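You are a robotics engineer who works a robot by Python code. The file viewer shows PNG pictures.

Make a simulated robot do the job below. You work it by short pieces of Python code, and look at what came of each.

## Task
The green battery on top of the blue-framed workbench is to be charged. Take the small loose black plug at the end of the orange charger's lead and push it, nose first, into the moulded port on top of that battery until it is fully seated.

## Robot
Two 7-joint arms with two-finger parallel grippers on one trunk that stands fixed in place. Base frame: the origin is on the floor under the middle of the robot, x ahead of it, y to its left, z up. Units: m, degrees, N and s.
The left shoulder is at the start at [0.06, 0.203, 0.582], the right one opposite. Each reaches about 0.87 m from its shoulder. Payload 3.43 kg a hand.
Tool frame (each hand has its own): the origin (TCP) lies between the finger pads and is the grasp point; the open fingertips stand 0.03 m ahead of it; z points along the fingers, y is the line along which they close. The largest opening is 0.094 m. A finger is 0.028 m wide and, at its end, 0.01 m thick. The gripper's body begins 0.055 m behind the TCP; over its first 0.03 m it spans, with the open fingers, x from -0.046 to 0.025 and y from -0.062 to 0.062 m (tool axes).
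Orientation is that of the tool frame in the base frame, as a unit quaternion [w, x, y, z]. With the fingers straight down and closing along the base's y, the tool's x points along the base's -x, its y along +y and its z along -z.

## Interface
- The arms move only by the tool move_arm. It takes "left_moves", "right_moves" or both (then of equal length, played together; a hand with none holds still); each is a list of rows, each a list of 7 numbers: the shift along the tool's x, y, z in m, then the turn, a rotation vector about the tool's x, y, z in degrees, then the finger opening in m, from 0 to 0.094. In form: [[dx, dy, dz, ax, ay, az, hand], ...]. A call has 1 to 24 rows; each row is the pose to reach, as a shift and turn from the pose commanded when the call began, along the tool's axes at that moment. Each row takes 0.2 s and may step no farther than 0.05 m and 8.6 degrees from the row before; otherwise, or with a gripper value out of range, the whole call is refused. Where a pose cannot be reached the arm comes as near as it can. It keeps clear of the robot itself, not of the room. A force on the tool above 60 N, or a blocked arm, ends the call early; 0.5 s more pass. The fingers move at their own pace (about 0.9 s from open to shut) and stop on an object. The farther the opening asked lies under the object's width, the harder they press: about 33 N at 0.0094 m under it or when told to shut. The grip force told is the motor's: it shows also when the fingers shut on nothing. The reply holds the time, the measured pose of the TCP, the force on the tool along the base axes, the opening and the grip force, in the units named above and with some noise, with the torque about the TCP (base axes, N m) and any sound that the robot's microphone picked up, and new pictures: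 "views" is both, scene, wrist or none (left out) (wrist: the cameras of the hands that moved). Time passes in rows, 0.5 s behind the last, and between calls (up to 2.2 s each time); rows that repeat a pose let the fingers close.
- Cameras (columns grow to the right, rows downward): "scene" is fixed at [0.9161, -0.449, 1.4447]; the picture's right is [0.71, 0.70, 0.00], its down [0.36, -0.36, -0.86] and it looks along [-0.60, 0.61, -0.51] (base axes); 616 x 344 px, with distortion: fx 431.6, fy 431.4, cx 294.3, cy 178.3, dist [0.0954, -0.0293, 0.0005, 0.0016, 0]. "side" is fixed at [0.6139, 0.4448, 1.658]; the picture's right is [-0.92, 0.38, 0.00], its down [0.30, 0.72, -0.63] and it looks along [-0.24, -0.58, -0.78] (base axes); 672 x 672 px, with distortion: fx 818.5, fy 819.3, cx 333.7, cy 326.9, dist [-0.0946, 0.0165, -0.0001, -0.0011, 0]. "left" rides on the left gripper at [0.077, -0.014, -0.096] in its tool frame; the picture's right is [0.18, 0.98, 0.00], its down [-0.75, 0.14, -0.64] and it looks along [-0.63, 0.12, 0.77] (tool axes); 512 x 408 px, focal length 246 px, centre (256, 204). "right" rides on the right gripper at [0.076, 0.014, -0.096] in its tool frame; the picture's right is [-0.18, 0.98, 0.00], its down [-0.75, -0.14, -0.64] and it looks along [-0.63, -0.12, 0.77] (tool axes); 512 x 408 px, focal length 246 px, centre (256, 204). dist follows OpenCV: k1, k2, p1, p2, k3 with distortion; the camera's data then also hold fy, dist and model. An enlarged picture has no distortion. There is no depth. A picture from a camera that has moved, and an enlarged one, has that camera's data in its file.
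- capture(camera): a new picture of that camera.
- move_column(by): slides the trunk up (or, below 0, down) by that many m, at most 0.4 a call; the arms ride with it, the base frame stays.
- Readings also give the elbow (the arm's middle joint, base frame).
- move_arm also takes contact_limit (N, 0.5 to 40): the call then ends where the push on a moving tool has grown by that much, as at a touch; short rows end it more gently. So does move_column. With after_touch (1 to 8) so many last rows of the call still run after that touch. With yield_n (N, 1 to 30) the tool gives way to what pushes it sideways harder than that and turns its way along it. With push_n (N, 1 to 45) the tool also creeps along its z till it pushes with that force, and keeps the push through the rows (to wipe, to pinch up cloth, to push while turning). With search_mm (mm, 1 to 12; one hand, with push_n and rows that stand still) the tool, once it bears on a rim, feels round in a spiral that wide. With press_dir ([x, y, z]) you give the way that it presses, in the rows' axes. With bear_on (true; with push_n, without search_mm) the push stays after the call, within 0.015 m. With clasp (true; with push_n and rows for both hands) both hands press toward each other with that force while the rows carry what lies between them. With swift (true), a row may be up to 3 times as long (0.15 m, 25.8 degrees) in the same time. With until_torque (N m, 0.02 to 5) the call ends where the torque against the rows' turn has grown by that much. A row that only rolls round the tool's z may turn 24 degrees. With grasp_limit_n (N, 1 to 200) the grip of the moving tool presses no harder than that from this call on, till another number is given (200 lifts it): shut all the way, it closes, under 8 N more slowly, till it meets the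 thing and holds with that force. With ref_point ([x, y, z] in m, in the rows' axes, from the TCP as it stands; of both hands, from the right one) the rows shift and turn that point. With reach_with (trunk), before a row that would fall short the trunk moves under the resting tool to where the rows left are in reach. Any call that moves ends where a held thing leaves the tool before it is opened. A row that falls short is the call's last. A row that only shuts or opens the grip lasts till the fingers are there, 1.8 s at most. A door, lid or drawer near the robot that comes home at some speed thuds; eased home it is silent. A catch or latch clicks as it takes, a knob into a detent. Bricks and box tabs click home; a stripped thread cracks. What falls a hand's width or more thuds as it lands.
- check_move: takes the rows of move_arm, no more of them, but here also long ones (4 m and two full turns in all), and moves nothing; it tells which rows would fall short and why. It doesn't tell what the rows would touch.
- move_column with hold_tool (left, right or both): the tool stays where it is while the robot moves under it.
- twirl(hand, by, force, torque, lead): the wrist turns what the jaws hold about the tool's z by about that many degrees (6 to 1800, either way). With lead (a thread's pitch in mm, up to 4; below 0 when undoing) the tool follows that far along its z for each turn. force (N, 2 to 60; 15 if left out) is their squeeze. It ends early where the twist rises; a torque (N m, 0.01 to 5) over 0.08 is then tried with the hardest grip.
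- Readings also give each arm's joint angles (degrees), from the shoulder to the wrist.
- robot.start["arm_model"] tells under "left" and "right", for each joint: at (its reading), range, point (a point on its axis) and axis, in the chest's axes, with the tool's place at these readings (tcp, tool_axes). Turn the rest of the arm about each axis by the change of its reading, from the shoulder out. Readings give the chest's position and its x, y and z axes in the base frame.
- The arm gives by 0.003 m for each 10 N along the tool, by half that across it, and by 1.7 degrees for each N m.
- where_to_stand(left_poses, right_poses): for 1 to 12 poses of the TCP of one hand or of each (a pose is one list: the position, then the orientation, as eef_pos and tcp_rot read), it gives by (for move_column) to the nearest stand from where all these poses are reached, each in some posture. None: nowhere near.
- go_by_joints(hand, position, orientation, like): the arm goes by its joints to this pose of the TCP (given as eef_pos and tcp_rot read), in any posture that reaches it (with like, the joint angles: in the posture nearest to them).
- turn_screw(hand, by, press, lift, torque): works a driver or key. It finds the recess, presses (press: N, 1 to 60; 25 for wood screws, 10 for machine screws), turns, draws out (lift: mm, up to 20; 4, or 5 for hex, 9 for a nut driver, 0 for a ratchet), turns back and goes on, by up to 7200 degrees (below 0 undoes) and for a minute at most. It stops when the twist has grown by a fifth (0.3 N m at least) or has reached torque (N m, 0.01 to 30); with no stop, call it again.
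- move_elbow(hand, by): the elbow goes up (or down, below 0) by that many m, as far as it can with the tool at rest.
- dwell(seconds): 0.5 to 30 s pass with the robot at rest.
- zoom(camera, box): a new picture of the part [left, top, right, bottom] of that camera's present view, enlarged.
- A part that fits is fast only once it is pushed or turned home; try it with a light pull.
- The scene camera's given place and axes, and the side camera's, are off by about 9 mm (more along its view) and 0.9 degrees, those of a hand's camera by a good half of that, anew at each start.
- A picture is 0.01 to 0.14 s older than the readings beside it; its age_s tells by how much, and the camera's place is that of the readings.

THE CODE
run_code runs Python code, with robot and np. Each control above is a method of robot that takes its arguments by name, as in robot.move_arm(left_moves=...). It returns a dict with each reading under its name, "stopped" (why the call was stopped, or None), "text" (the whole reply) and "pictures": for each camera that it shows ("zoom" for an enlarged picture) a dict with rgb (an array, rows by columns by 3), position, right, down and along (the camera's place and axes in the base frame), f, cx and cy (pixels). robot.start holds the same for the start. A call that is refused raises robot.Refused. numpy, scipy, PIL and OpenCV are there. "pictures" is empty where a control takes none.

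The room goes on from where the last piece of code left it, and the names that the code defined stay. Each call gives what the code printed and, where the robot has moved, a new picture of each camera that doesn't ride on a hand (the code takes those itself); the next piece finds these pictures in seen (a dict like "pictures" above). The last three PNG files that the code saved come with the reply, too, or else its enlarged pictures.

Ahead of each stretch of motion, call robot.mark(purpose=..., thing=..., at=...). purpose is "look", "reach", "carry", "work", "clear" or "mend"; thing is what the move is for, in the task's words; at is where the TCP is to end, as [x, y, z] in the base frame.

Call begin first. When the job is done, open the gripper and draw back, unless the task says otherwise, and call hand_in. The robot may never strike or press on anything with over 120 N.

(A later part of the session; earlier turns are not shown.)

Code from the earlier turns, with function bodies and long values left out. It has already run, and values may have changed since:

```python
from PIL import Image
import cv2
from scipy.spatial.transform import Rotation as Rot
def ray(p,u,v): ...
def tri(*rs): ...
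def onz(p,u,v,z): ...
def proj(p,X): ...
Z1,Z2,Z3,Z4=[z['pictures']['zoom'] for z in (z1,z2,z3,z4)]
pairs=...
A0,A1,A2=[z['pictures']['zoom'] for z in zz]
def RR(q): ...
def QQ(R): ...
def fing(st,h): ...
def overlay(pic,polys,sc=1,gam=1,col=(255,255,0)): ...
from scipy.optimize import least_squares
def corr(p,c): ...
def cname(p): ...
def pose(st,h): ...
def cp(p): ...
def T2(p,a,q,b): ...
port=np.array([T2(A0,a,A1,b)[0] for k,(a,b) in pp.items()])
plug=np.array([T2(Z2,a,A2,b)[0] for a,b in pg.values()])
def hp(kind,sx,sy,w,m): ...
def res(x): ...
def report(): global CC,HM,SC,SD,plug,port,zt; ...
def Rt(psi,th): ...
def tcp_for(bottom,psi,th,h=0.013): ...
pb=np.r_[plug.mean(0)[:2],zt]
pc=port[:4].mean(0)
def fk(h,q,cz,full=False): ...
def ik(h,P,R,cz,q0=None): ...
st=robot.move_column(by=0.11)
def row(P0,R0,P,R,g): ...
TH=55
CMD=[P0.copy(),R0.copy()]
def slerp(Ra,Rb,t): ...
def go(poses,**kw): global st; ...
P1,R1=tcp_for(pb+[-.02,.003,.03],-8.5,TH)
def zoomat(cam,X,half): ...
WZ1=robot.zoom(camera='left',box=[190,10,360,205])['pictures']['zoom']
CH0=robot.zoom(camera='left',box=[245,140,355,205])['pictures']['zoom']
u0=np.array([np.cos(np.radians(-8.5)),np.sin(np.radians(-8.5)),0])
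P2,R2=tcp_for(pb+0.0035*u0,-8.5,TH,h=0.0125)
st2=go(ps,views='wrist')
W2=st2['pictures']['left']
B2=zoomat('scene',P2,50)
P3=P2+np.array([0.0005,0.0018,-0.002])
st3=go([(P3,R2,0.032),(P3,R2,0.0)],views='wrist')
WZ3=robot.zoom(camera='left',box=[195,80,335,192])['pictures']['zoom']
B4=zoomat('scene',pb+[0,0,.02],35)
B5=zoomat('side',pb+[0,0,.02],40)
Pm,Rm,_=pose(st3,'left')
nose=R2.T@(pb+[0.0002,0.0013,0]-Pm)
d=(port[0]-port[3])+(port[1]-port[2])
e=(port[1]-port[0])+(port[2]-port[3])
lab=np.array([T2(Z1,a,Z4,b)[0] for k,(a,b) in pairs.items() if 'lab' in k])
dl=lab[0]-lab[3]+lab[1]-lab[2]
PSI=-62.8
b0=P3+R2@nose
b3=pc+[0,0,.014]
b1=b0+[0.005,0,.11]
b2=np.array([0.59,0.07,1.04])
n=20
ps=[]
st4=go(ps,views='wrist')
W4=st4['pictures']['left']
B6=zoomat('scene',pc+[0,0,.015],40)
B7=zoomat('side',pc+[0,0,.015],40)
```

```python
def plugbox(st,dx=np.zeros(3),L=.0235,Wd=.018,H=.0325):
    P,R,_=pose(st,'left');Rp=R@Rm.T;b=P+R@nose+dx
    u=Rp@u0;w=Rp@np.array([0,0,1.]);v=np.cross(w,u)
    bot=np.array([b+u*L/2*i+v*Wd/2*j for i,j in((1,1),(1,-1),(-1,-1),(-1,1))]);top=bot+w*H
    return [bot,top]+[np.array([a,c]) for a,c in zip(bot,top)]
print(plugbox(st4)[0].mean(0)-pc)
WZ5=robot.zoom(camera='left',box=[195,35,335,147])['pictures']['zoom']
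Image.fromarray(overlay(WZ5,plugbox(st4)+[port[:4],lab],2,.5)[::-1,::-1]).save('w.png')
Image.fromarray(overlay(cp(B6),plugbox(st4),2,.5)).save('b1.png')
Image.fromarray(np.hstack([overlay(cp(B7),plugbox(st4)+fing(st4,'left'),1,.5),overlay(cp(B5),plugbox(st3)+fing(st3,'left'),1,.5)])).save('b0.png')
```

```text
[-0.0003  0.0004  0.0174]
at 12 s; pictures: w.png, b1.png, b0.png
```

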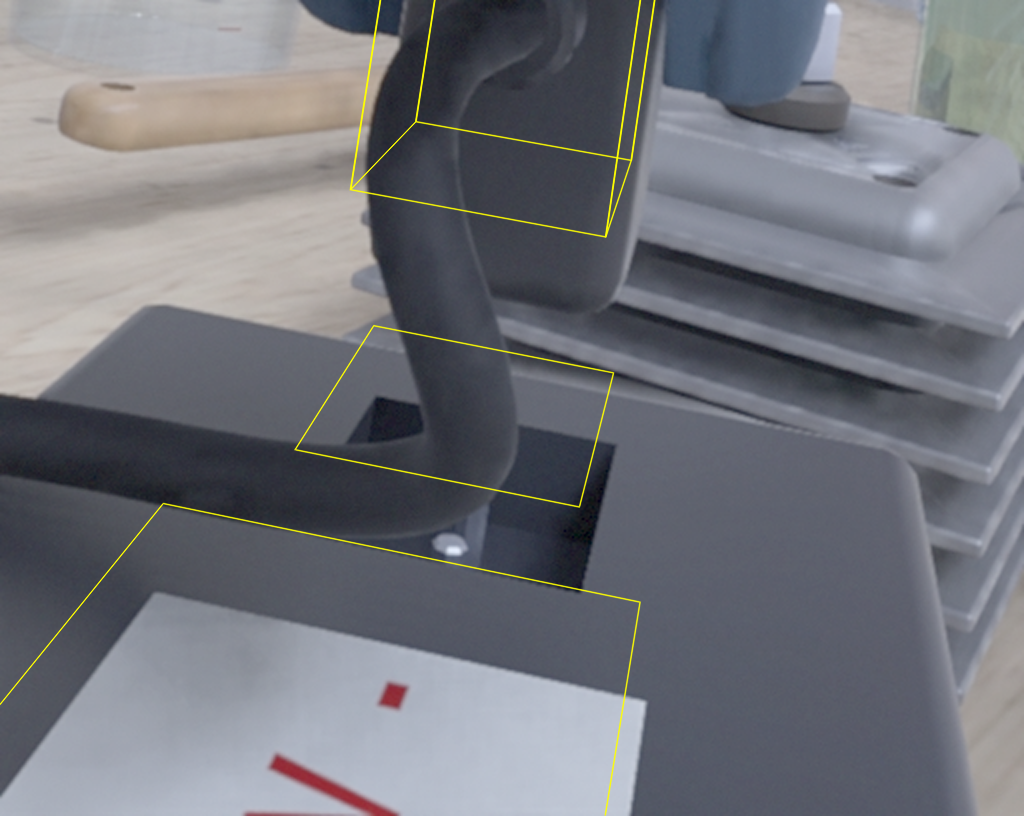

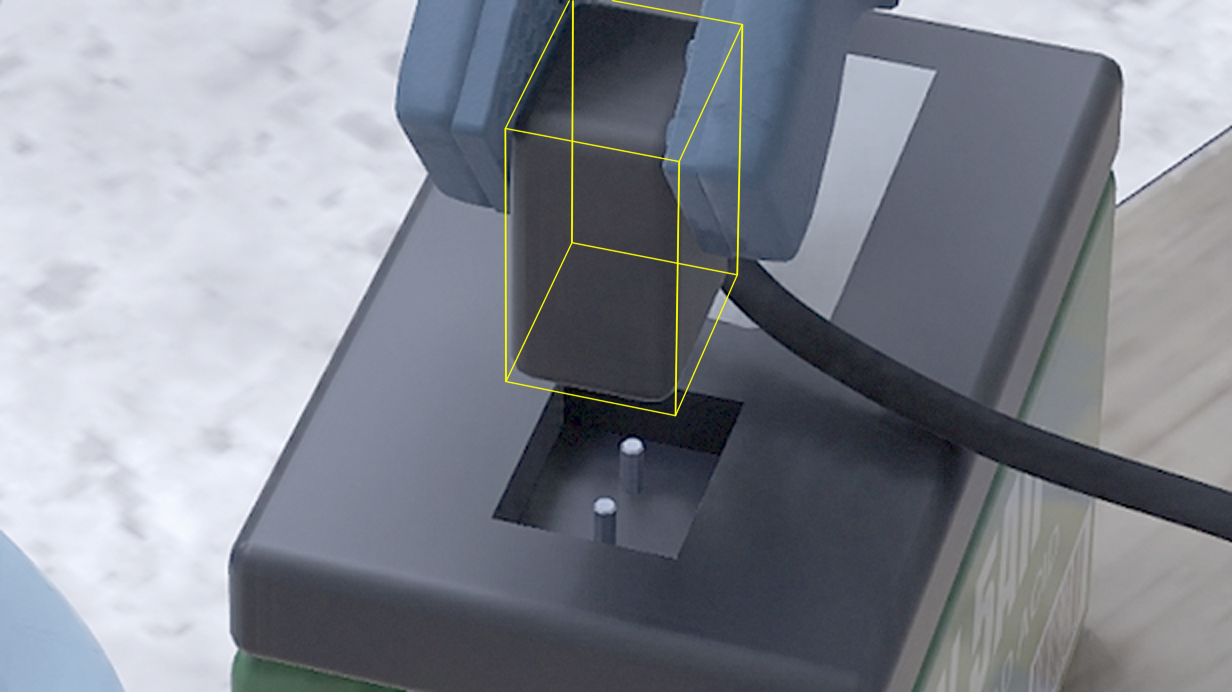

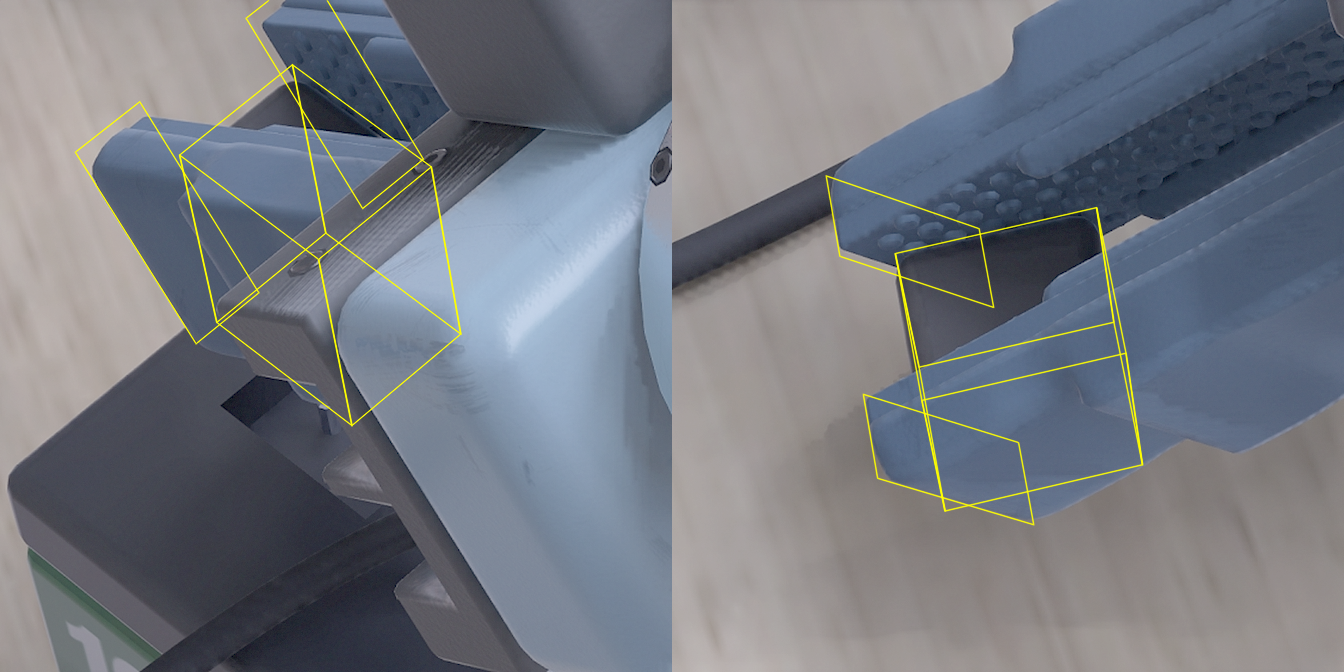

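```python
Pa=CMD[0].copy();Rq=CMD[1].copy();Pb=Pa+[0.001,-0.0012,-0.0148]
robot.mark(purpose='carry',thing='small loose black plug',at=[float(v) for v in Pb])
st5=go([(Pa+(Pb-Pa)*s,Rq,0.0) for s in(.25,.6,.88,1)],views='wrist')
def look(st):
    global WZ,Bs,Bd
    print('nose-port',plugbox(st)[0].mean(0)-pc)
    WZ=robot.zoom(camera='left',box=[195,60,335,172])['pictures']['zoom']
    Bs=zoomat('scene',pc+[0,0,.01],35);Bd=zoomat('side',pc+[0,0,.015],40)
    Image.fromarray(overlay(WZ,[],2,.5)[::-1,::-1]).save('w.png')
    Image.fromarray(overlay(cp(Bs),[],2,.5)).save('b1.png')
    Image.fromarray(overlay(cp(Bd),plugbox(st),1,.5)).save('b0.png')
look(st5)
```

```text
time: 13.4
left_eef_pos: [0.5437, -0.0388, 1.0308]
left_tcp_rot: [0.395, 0.464, 0.756, -0.24]
left_wrist_force: [1.2, 0.5, 0.7]
left_moment: [0.04, 0.02, -0.02]
left_gripper_width: 0.0168
left_gripper_force: 32.9
left_joint angles: [-21.0, 23.9, 17.1, 55.3, 4.5, 65.3, -33.7]
left_elbow: [0.2169, 0.2395, 0.9984]
left joints allow a turn about the tool's z of: [150.0, -220.0]
trunk travel left (down, up): [-0.247, 0.003]
chest position: [0.0018, -0.0004, 0.6898]
err [-0.0028 -0.0007  0.0045] [ 0.057  -0.2076 -0.1699]
nose-port [-0.0017 -0.0018  0.0037]
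at 13 s; pictures: scene, side, w.png, b1.png, b0.png
```

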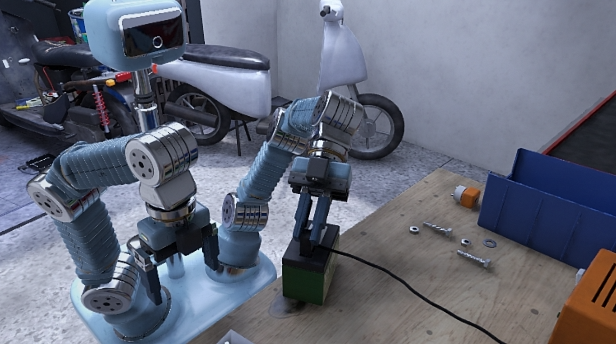

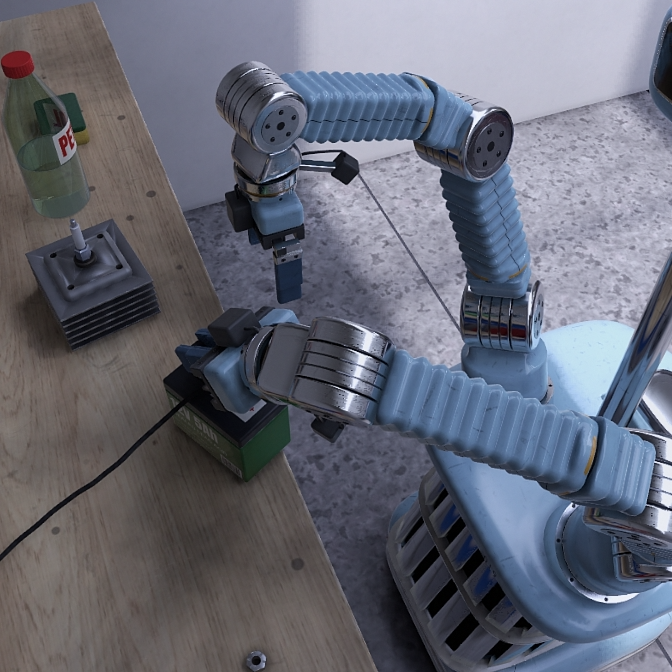

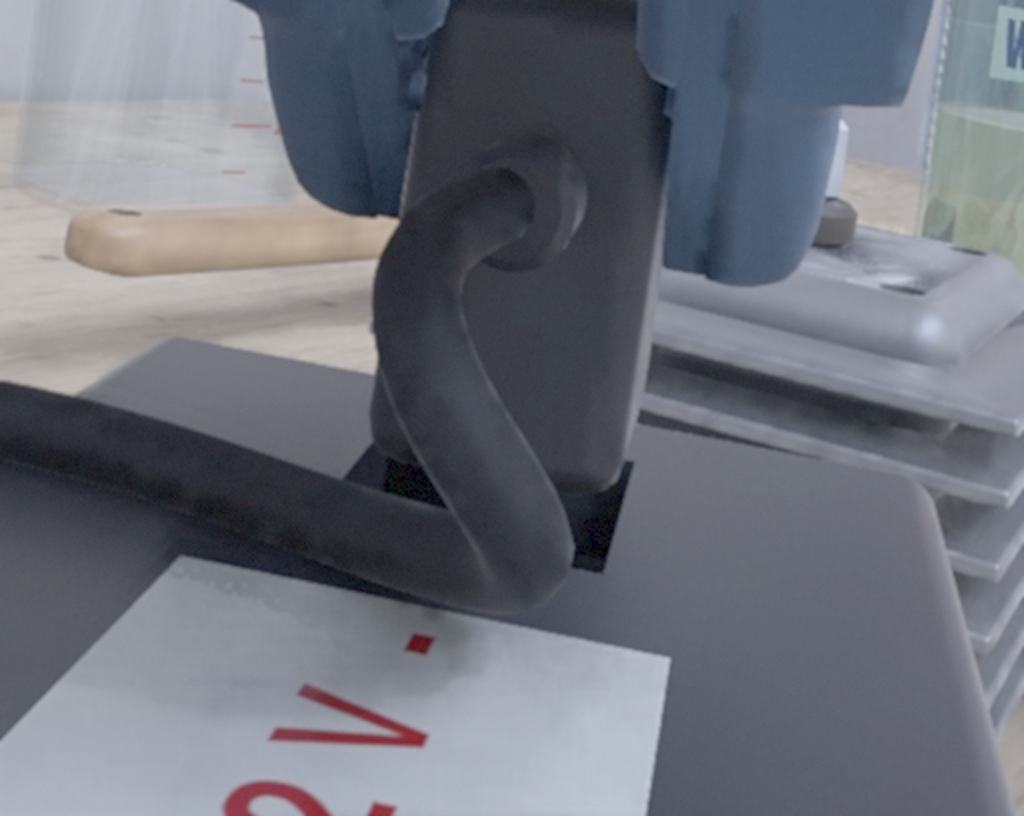

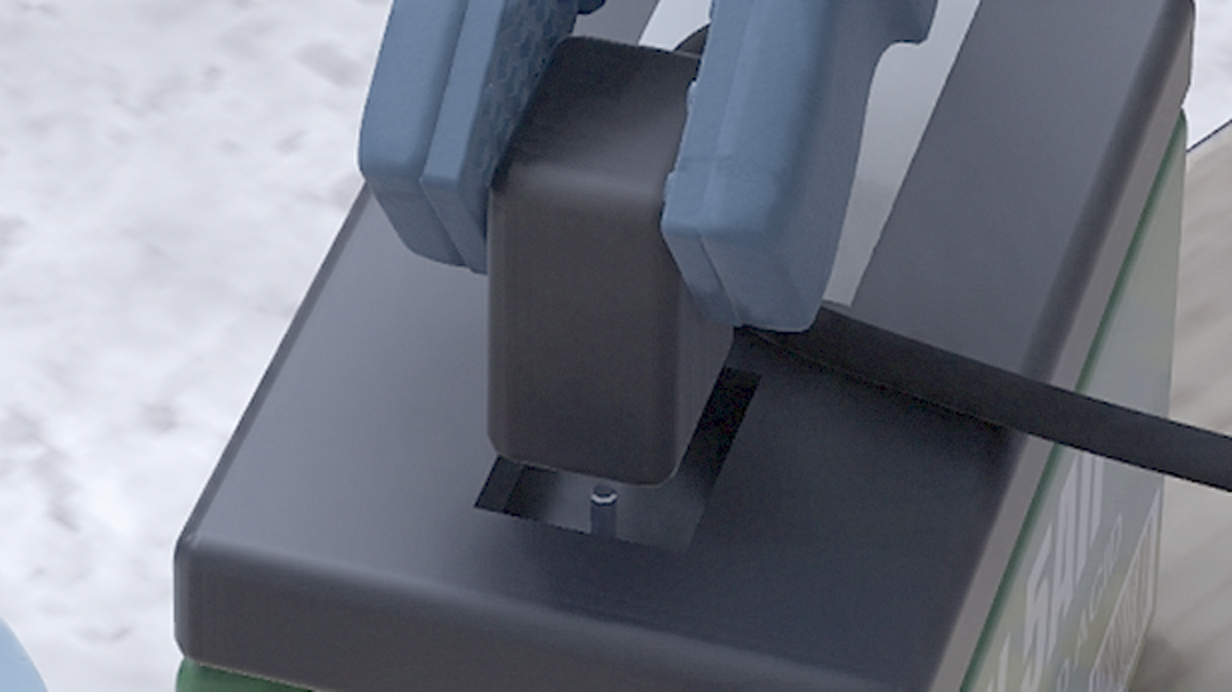

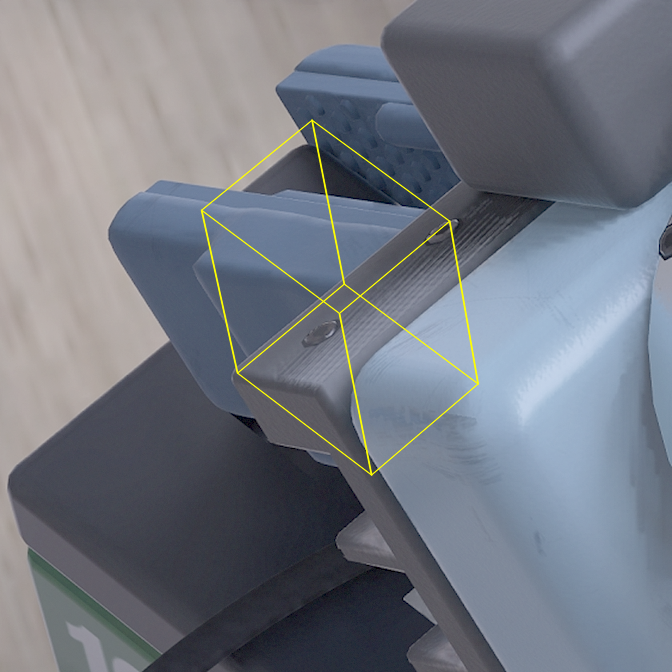

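```python
from scipy.spatial import ConvexHull
from scipy.ndimage import map_coordinates,gaussian_filter
def sil_dist(pic,b,Rp,dims,uv):
    # signed px distance of points from the rounded box outline
    L,Wd,H,r=dims
    c=np.array([b+Rp@np.array([i*(L/2-r),j*(Wd/2-r),k]) for i in(-1,1) for j in(-1,1) for k in(r,H-r)])
    sp=SPH*r;pts=proj(pic,(c[:,None]+sp[None]).reshape(-1,3));h=ConvexHull(pts)
    if uv is None: return pts[h.vertices]
    return (uv@h.equations[:,:2].T+h.equations[:,2]).max(1)
k=np.arange(400)+.5;ph=np.arccos(1-2*k/400);t_=np.pi*(1+5**.5)*k;SPH=np.stack([np.cos(t_)*np.sin(ph),np.sin(t_)*np.sin(ph),np.cos(ph)],1)
def snap(pic,a,b,n=6,w=3):
    g=gaussian_filter((pic['rgb'].astype(float)/255)**.5,(.8,.8,0));a=np.array(a,float);b=np.array(b,float)
    t=(b-a)/np.linalg.norm(b-a);nn=np.array([-t[1],t[0]]);out=[];s=np.arange(-w,w+.01,.1)
    for f in np.linspace(0,1,n):
        p=a+(b-a)*f;pr=0
        for o in(-2,-1,0,1,2):
            q=p+o*t+s[:,None]*nn;pr=pr+np.stack([map_coordinates(g[...,c],[q[:,1],q[:,0]],order=3) for c in range(3)],1)
        out.append(p+nn*s[np.argmax(np.linalg.norm(np.gradient(pr,axis=0),axis=1))])
    return np.array(out)
eZ=np.vstack([snap(Z2,*s) for s in(((217,320),(243,445)),((240,282),(335,260)),((365,285),(369,303)),((383,368),(388,410)),((278,460),(372,437)))])
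eA=np.vstack([snap(A2,*s) for s in(((232,85),(278,60)),((302,62),(376,110)),((385,135),(369,250)),((355,273),(315,295)),((285,293),(218,251)),((206,222),(214,145)))])
def Rz(a): return Rot.from_euler('z',a,degrees=True).as_matrix()
def f0(x): return np.r_[sil_dist(cp(Z2),x[:3],Rz(x[3]),x[4:8],eZ+x[8:10]),sil_dist(cp(A2),x[:3],Rz(x[3]),x[4:8],eA),x[8:10]*.1]
s0=least_squares(f0,np.r_[pb,-8.5,.023,.0175,.032,.002,0,0],x_scale=[.001]*3+[1]+[.001]*4+[1,1],loss='soft_l1',diff_step=None)
print(s0.x,np.abs(s0.fun).mean());dims=s0.x[4:8]
def wf(u,v): return np.array([(1023-u+.5)/2-.5,(815-v+.5)/2-.5])
def h2(u,v): return np.array([(u+.5)/2-.5,(v+.5)/2-.5])
# hand camera pose from battery features
Xw=np.array([port[0],port[3],lab[1],lab[0]]);uw=np.array([wf(634,463),wf(602,572),wf(179,556),wf(672,659)])
sw=least_squares(lambda c:np.r_[(proj(corr(WZ,c),Xw)-uw).ravel()/1.,c[:3]/.005,c[3:]/.01],np.zeros(6),x_scale=.01);print(sw.x,sw.fun)
WC=corr(WZ,sw.x)
eW=np.vstack([snap(WZ,wf(*a),wf(*b),4) for a,b in(((409,150),(402,200)),((377,375),(372,420)),((660,260),(642,390)),((562,492),(592,493)),((395,461),(420,466)))])
eS=np.vstack([snap(Bs,h2(*a),h2(*b),5) for a,b in(((487,290),(488,425)),((520,462),(645,485)),((685,450),(720,375)),((585,37),(665,49)))])
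print('scene port px',proj(cp(Bs),port[:4])*2+.5)
def f1(x):
    Rp=Rot.from_rotvec(np.radians(x[3:6])).as_matrix()@Rz(PSI)
    return np.r_[sil_dist(WC,pc+x[:3],Rp,dims,eW),sil_dist(cp(Bs),pc+x[:3],Rp,dims,eS),x[3:6]/.5]
s1=least_squares(f1,np.r_[0,0,.004,0,0,0],x_scale=[.001]*3+[1]*3,loss='soft_l1');print(s1.x,s1.fun.round(1),'uvw',Rz(PSI).T@s1.x[:3])
def drawsil(pic,x,fn,flip=False):
    im=overlay(pic,[port[:4]],2,.5);h=sil_dist(pic,pc+x[:3],Rot.from_rotvec(np.radians(x[3:6])).as_matrix()@Rz(PSI),dims,None)
    cv2.polylines(im,[np.round((h*2+.5)*16).astype(np.int32)],True,(0,255,0),1,cv2.LINE_AA,4)
    Image.fromarray(im[::-1,::-1] if flip else im).save(fn)
drawsil(WC,s1.x,'w.png',True);drawsil(cp(Bs),s1.x,'b1.png');drawsil(cp(Bd),s1.x,'b0.png')
```

```text
[ 0.5665  0.1356  0.8996 -7.127   0.0237  0.0179  0.0336  0.003  -1.4452
 -1.9795] 0.4227234880025832
[ 0.0024 -0.0019  0.0038 -0.0138  0.0001 -0.0035] [ 0.0822  0.8837 -1.1325 -1.3197  0.083  -0.1667  0.8737  0.7086  0.4877
 -0.3729  0.7535 -1.3817  0.0106 -0.3525]
scene port px [[474.229  508.1106]
 [688.6011 551.0061]
 [761.8147 377.1174]
 [556.8829 335.0496]]
[-0.0013 -0.      0.0036 -0.4986  0.3707  0.133 ] [ 0.1  0.3  0.5  0.6 -0.4 -0.6 -0.3 -0.8  0.3 -3.7  0.8  0.2  3.2 -0.3
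 -1.6 -0.5 -0.1  0.3  0.3  0.4  0.4  0.4  0.1 -0.  -0.1  1.2  1.1 -0.2
 -0.3 -1.5  0.1  0.2  0.2  0.3  0.3 -0.3 -0.1 -0.2  0.8  0.8 -1.   0.7
  0.3] uvw [-0.0006 -0.0012  0.0036]
at 13 s; pictures: w.png, b1.png, b0.png
```

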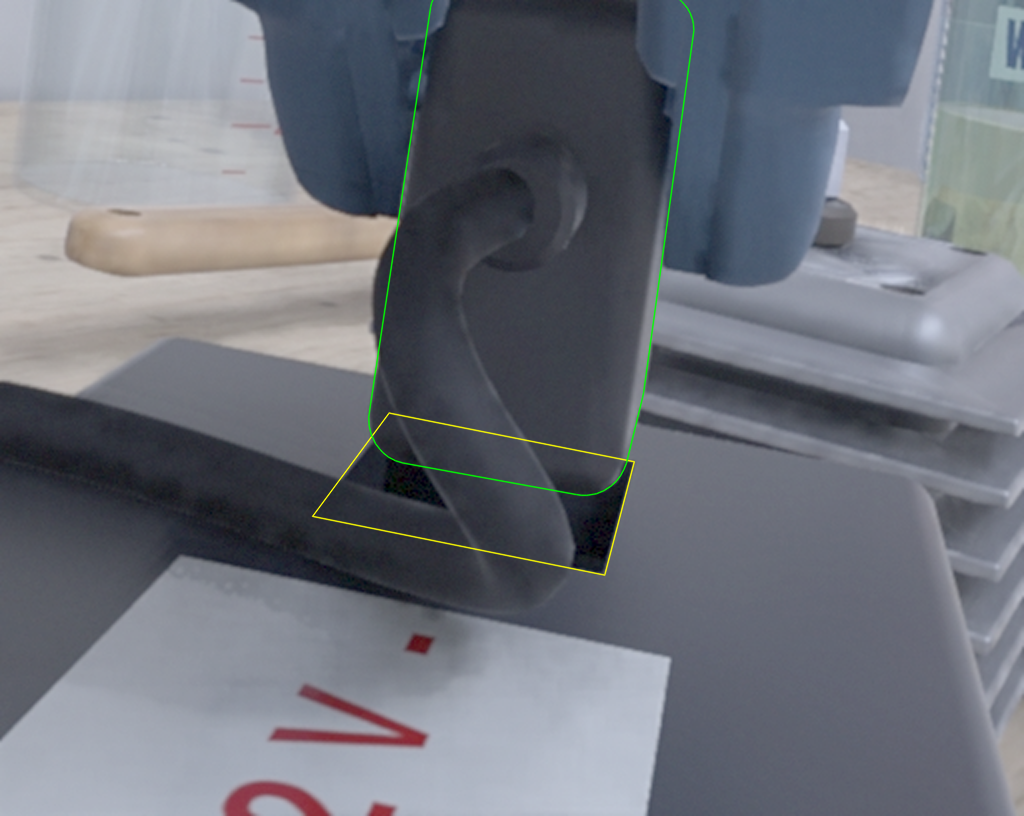

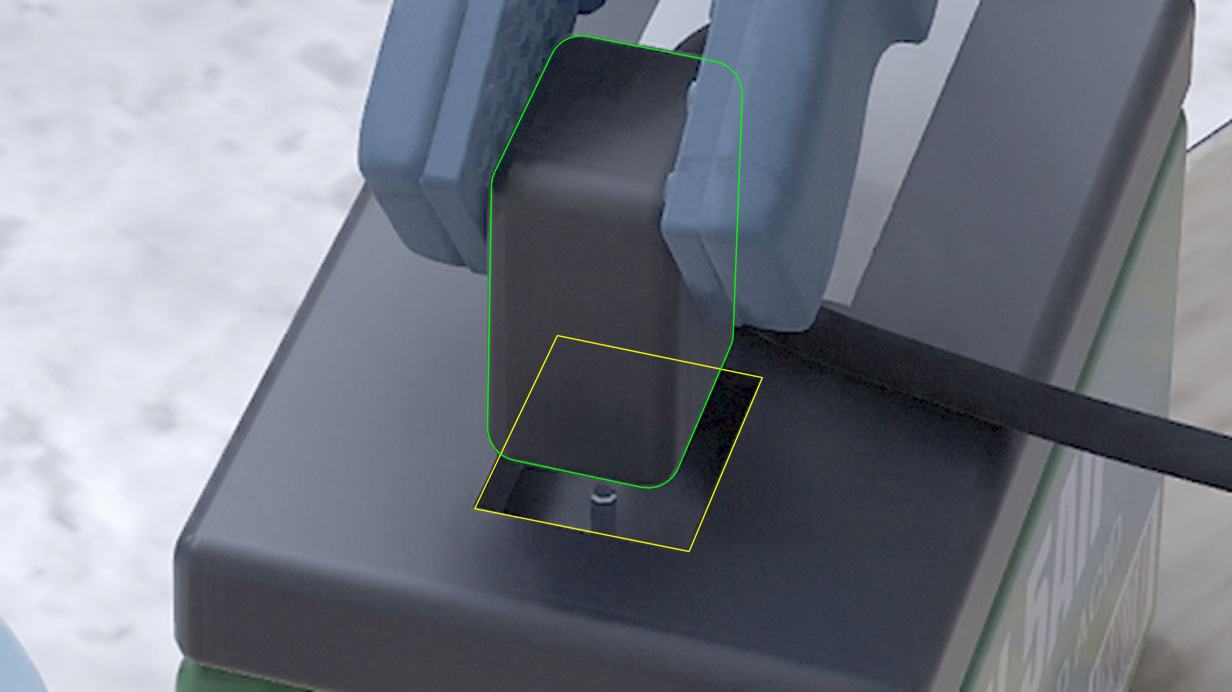

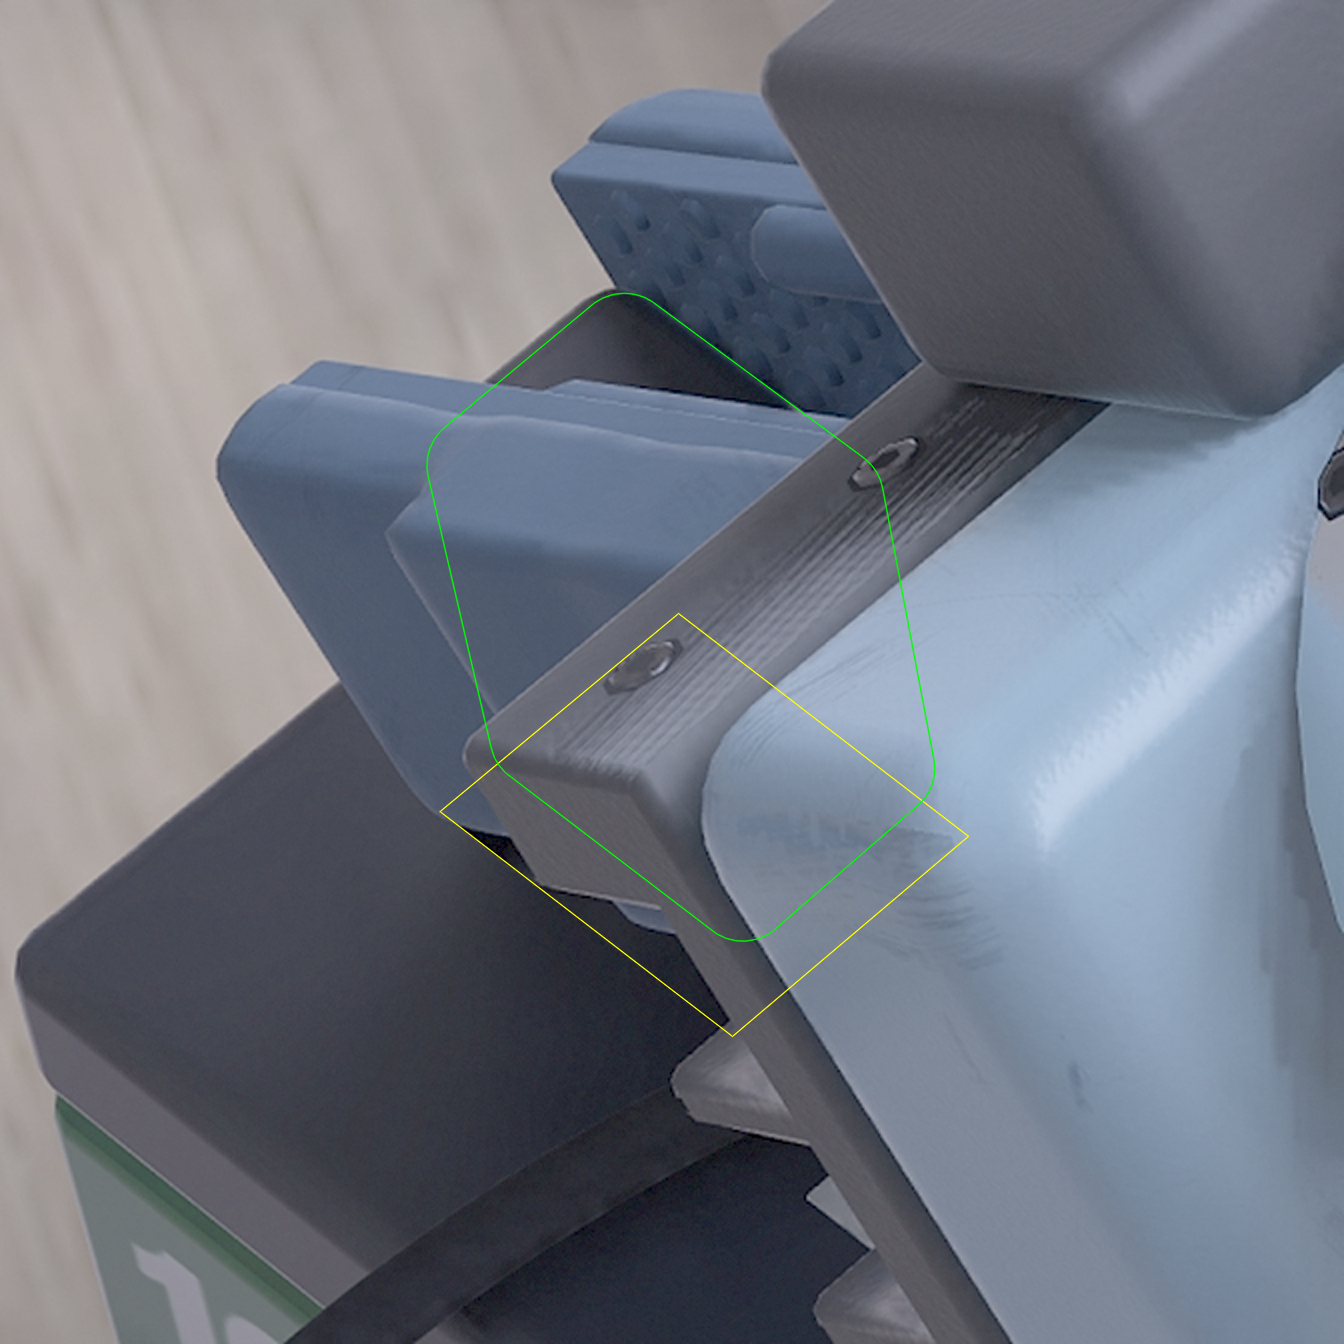

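```python
Pa=CMD[0].copy()
robot.mark(purpose='work',thing='plug into the moulded port of the green battery',at=[float(v) for v in Pa+[0.0013,0,-0.009]])
ps=[(Pa+[0.0013,0,-0.001],Rq,0.)]+[(Pa+[0.0014,0,-d],Rq,0.) for d in(.0025,.004,.006,.008,.010,.012,.0135)]
st6=go(ps,views='wrist',contact_limit=10)
look(st6)
```

```text
time: 15.6
left_eef_pos: [0.5454, -0.0372, 1.0224]
left_tcp_rot: [0.398, 0.464, 0.755, -0.238]
left_wrist_force: [2.2, 0.7, -0.7]
left_moment: [0.06, -0.03, -0.03]
left_gripper_width: 0.0168
left_gripper_force: 32.9
left_joint angles: [-20.2, 23.0, 17.3, 58.2, 5.1, 63.1, -34.6]
left_elbow: [0.2111, 0.2431, 0.9979]
left joints allow a turn about the tool's z of: [150.0, -220.0]
trunk travel left (down, up): [-0.247, 0.003]
chest position: [0.0019, -0.0005, 0.6897]
stopped in row 8 (left hand): the force on the tool changed by as much as was asked; the commanded pose now lies on the row's line, as far along as the tool got
err [-0.0025  0.0009  0.0096] [ 0.0441 -0.6189 -0.0498]
nose-port [ 0.0003 -0.0002 -0.0047]
at 16 s; pictures: scene, side, w.png, b1.png, b0.png
```

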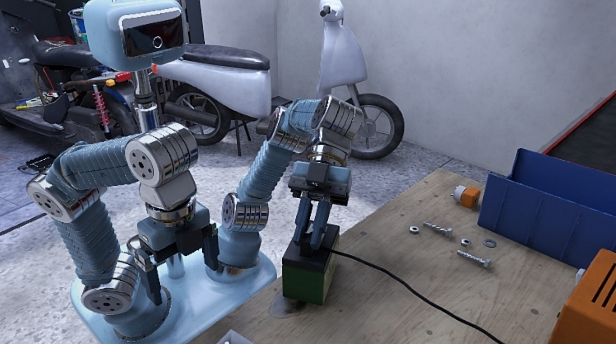

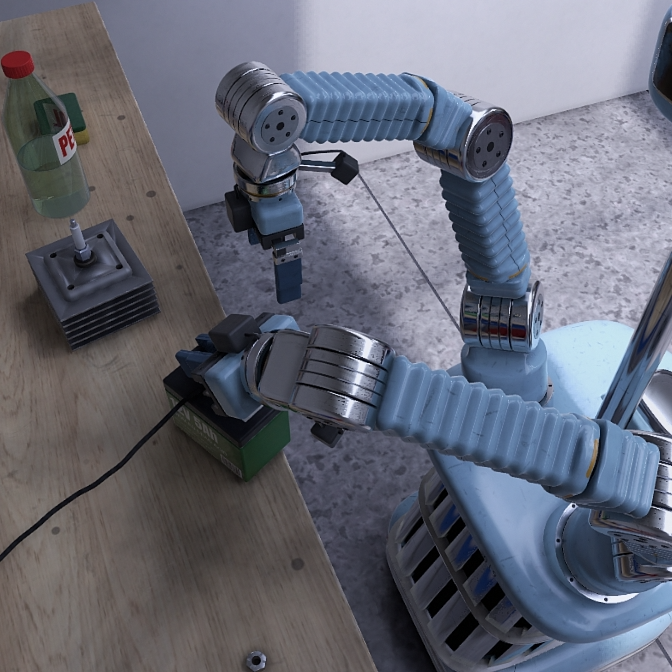

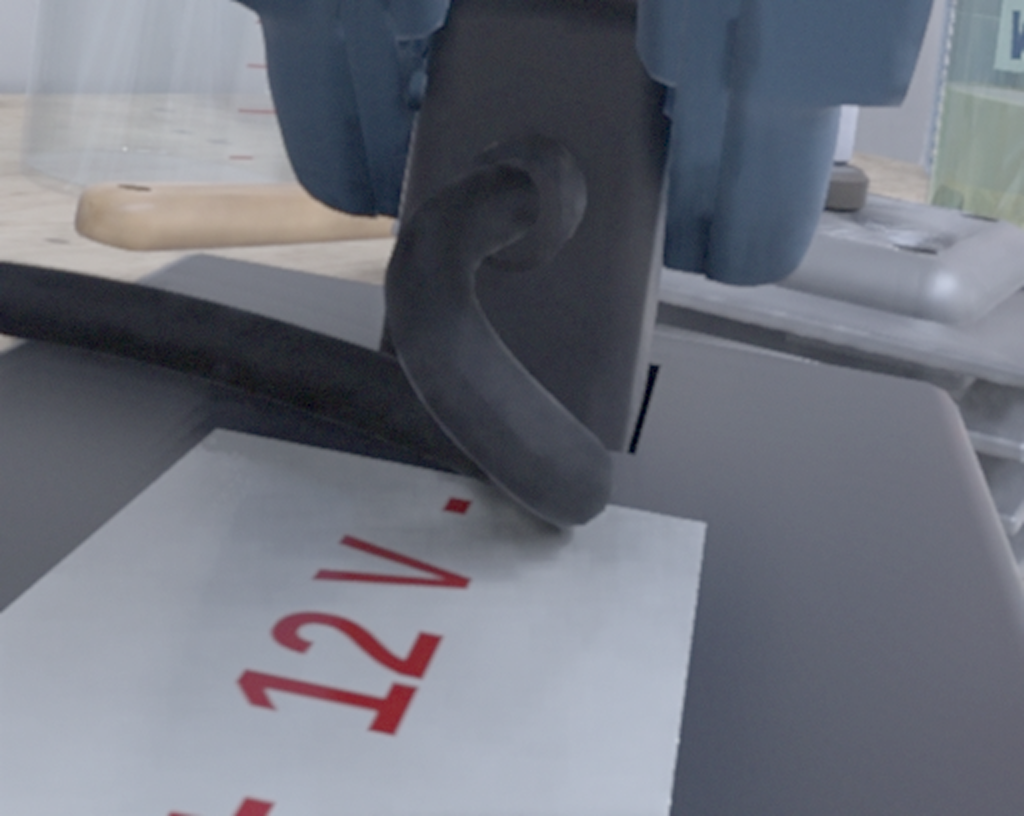

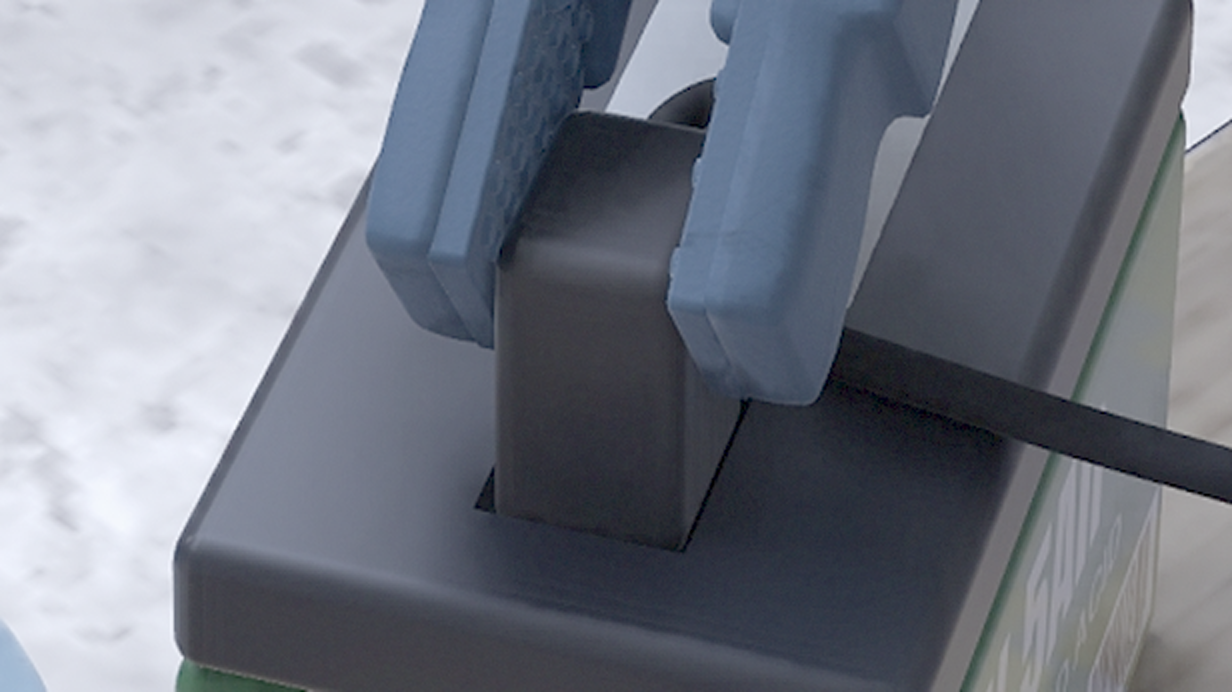

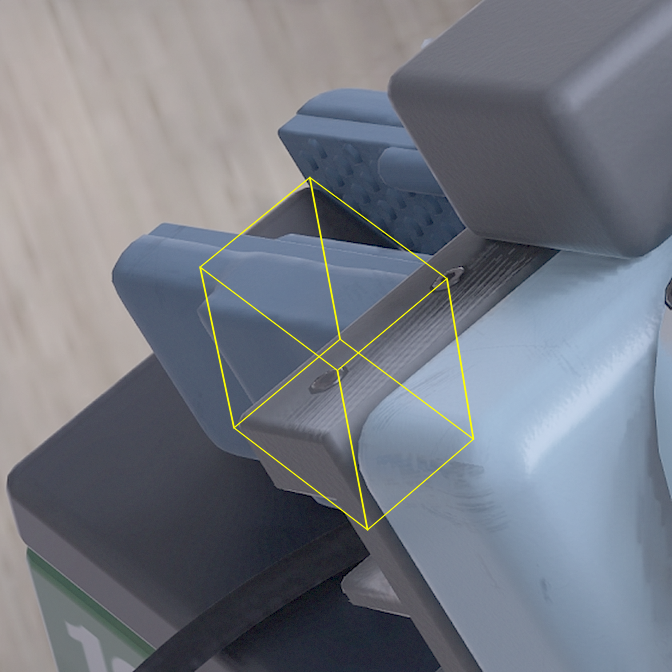

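```python
Bs6,WZ6=Bs,WZ
dn=[float(v) for v in Rq.T@np.array([0,0,-1.])]
robot.mark(purpose='work',thing='plug into the moulded port of the green battery',at=[0.5454,-0.0372,1.019])
st7=robot.move_arm(left_moves=[[0,0,0,0,0,0,0.0]]*6,push_n=25,press_dir=dn,views='wrist')
print(st7['text']);look(st7)
```

```text
time: 16.9
left_eef_pos: [0.5445, -0.0366, 1.0193]
left_tcp_rot: [0.407, 0.459, 0.751, -0.243]
left_wrist_force: [8.1, -0.1, 23.9]
left_mean force: [5.81, -1.13, 15.49]
left_moment: [-0.18, -0.26, 0.08]
left_gripper_width: 0.0168
left_gripper_force: 33.3
left_joint angles: [-18.8, 21.5, 17.8, 61.9, 6.7, 59.7, -35.9]
left_elbow: [0.2032, 0.2523, 1.0017]
right_eef_pos: [0.4244, -0.2034, 0.9666]
right_tcp_rot: [-0.001, 0.0, 1.0, 0.0]
right_wrist_force: [0.4, 0.1, 0.2]
right_mean force: [0.01, -0.1, 0.19]
right_moment: [-0.03, -0.03, 0.03]
right_gripper_width: 0.094
right_gripper_force: 0.0
right_joint angles: [-46.2, 12.7, -29.4, 62.3, -14.0, 112.0, 12.4]
right_elbow: [0.1483, -0.2553, 1.0237]
left joints allow a turn about the tool's z of: [160.0, -220.0]
trunk travel left (down, up): [-0.247, 0.003]
chest position: [0.0013, -0.0005, 0.6901]
chest axes: [[1.0, 0.0, -0.0014], [0.0, 1.0, 0.0003], [0.0014, -0.0003, 1.0]]
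heard: snap
nose-port [-0.0001 -0.0005 -0.0074]
at 17 s; pictures: scene, side, w.png, b1.png, b0.png
```

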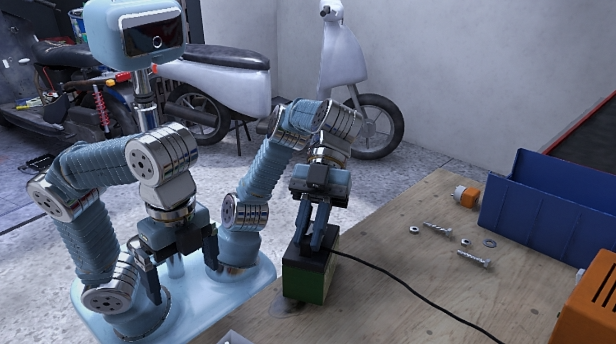

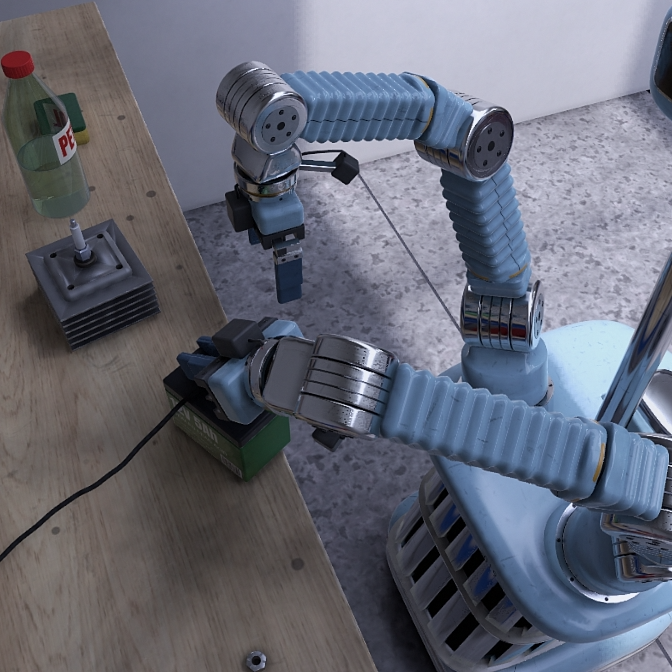

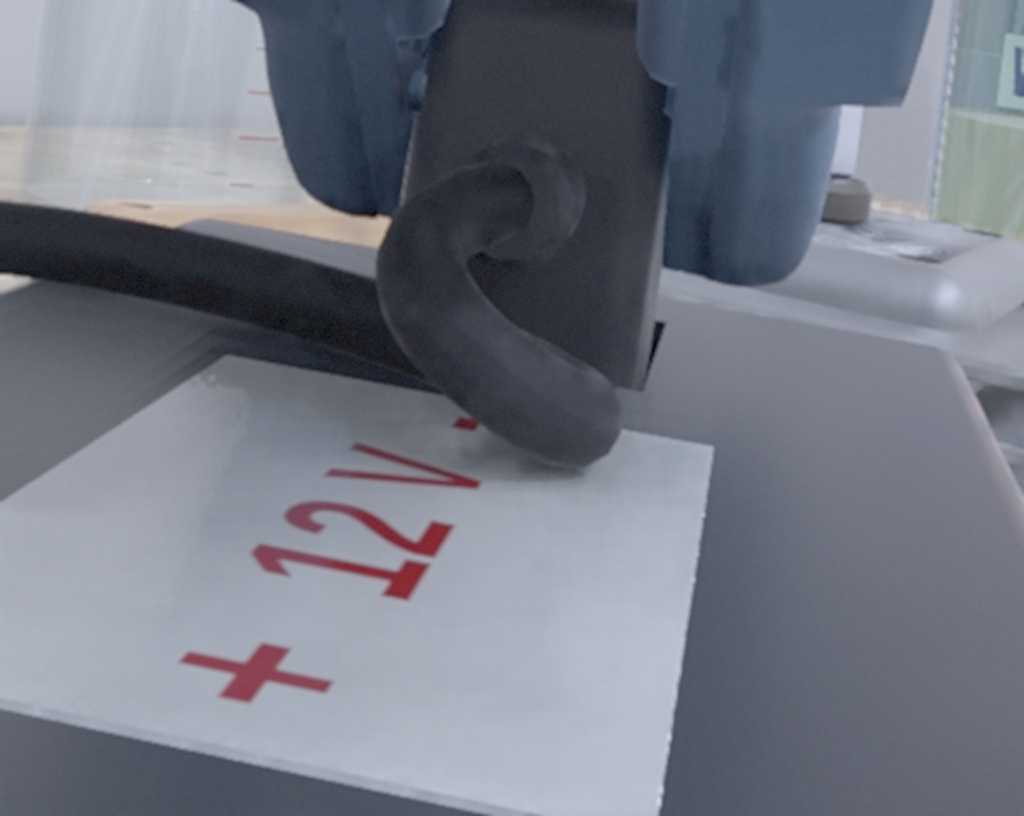

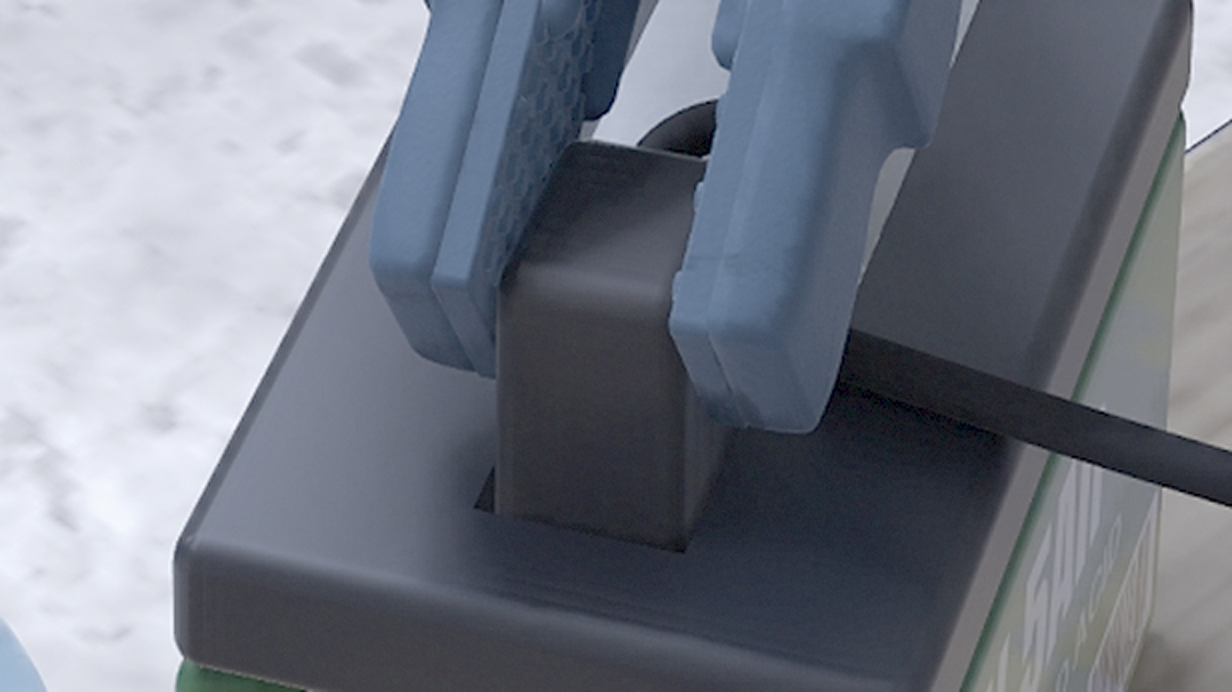

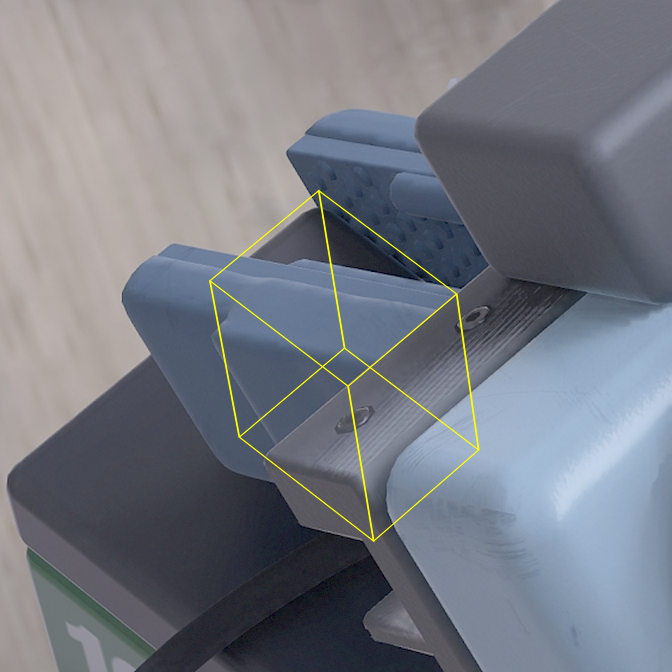

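```python
Bs7=Bs
st8=robot.dwell(seconds=0.5);print('\n'.join(l for l in st8['text'].split('\n') if not l.startswith('right')))
```

```text
time: 17.4
left_eef_pos: [0.5445, -0.0366, 1.0193]
left_tcp_rot: [0.408, 0.459, 0.751, -0.244]
left_wrist_force: [6.1, -1.0, 24.4]
left_mean force: [7.11, -1.15, 25.22]
left_moment: [-0.22, -0.28, 0.06]
left_gripper_width: 0.0168
left_gripper_force: 33.1
left_joint angles: [-18.8, 21.6, 17.8, 61.8, 6.7, 59.8, -35.9]
left_elbow: [0.2046, 0.2511, 0.9983]
trunk travel left (down, up): [-0.247, 0.003]
chest position: [0.0011, -0.0005, 0.69]
chest axes: [[1.0, 0.0, -0.0012], [0.0, 1.0, 0.0002], [0.0012, -0.0002, 1.0]]
at 17 s; pictures: scene, side
```

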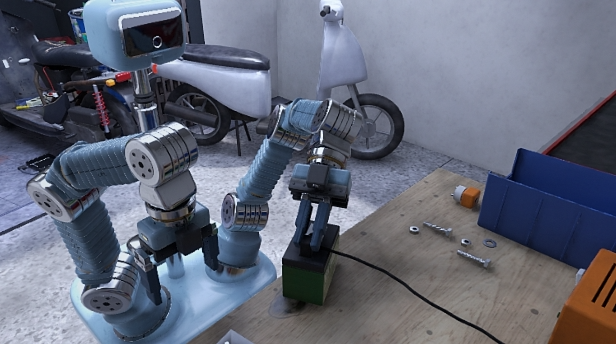

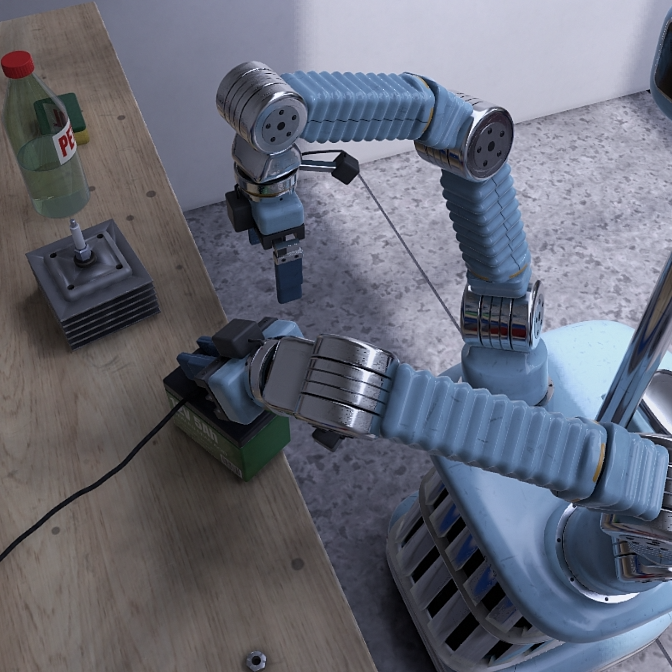

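```python
def shift(ds,g=0.0,**kw):
    global st
    st=robot.move_arm(left_moves=[[float(v) for v in Rq.T@np.array(d)]+[0,0,0,g] for d in ds],**kw)
    print('\n'.join(l for l in st['text'].split('\n') if not l.startswith(('right','chest','trunk','left joints','left_elbow'))));return st
robot.mark(purpose='work',thing='light test pull on the seated plug',at=[0.5445,-0.0366,1.02])
st9=shift([[.0002,0,.002],[.0004,0,.004],[.0006,0,.006]])
```

```text
time: 18.2
left_eef_pos: [0.5451, -0.0377, 1.0185]
left_tcp_rot: [0.402, 0.46, 0.753, -0.245]
left_wrist_force: [1.6, -1.2, 10.7]
left_moment: [-0.11, -0.06, -0.03]
left_gripper_width: 0.0168
left_gripper_force: 32.9
left_joint angles: [-19.2, 22.3, 17.6, 60.2, 6.2, 61.5, -35.3]
at 18 s; pictures: scene, side
```

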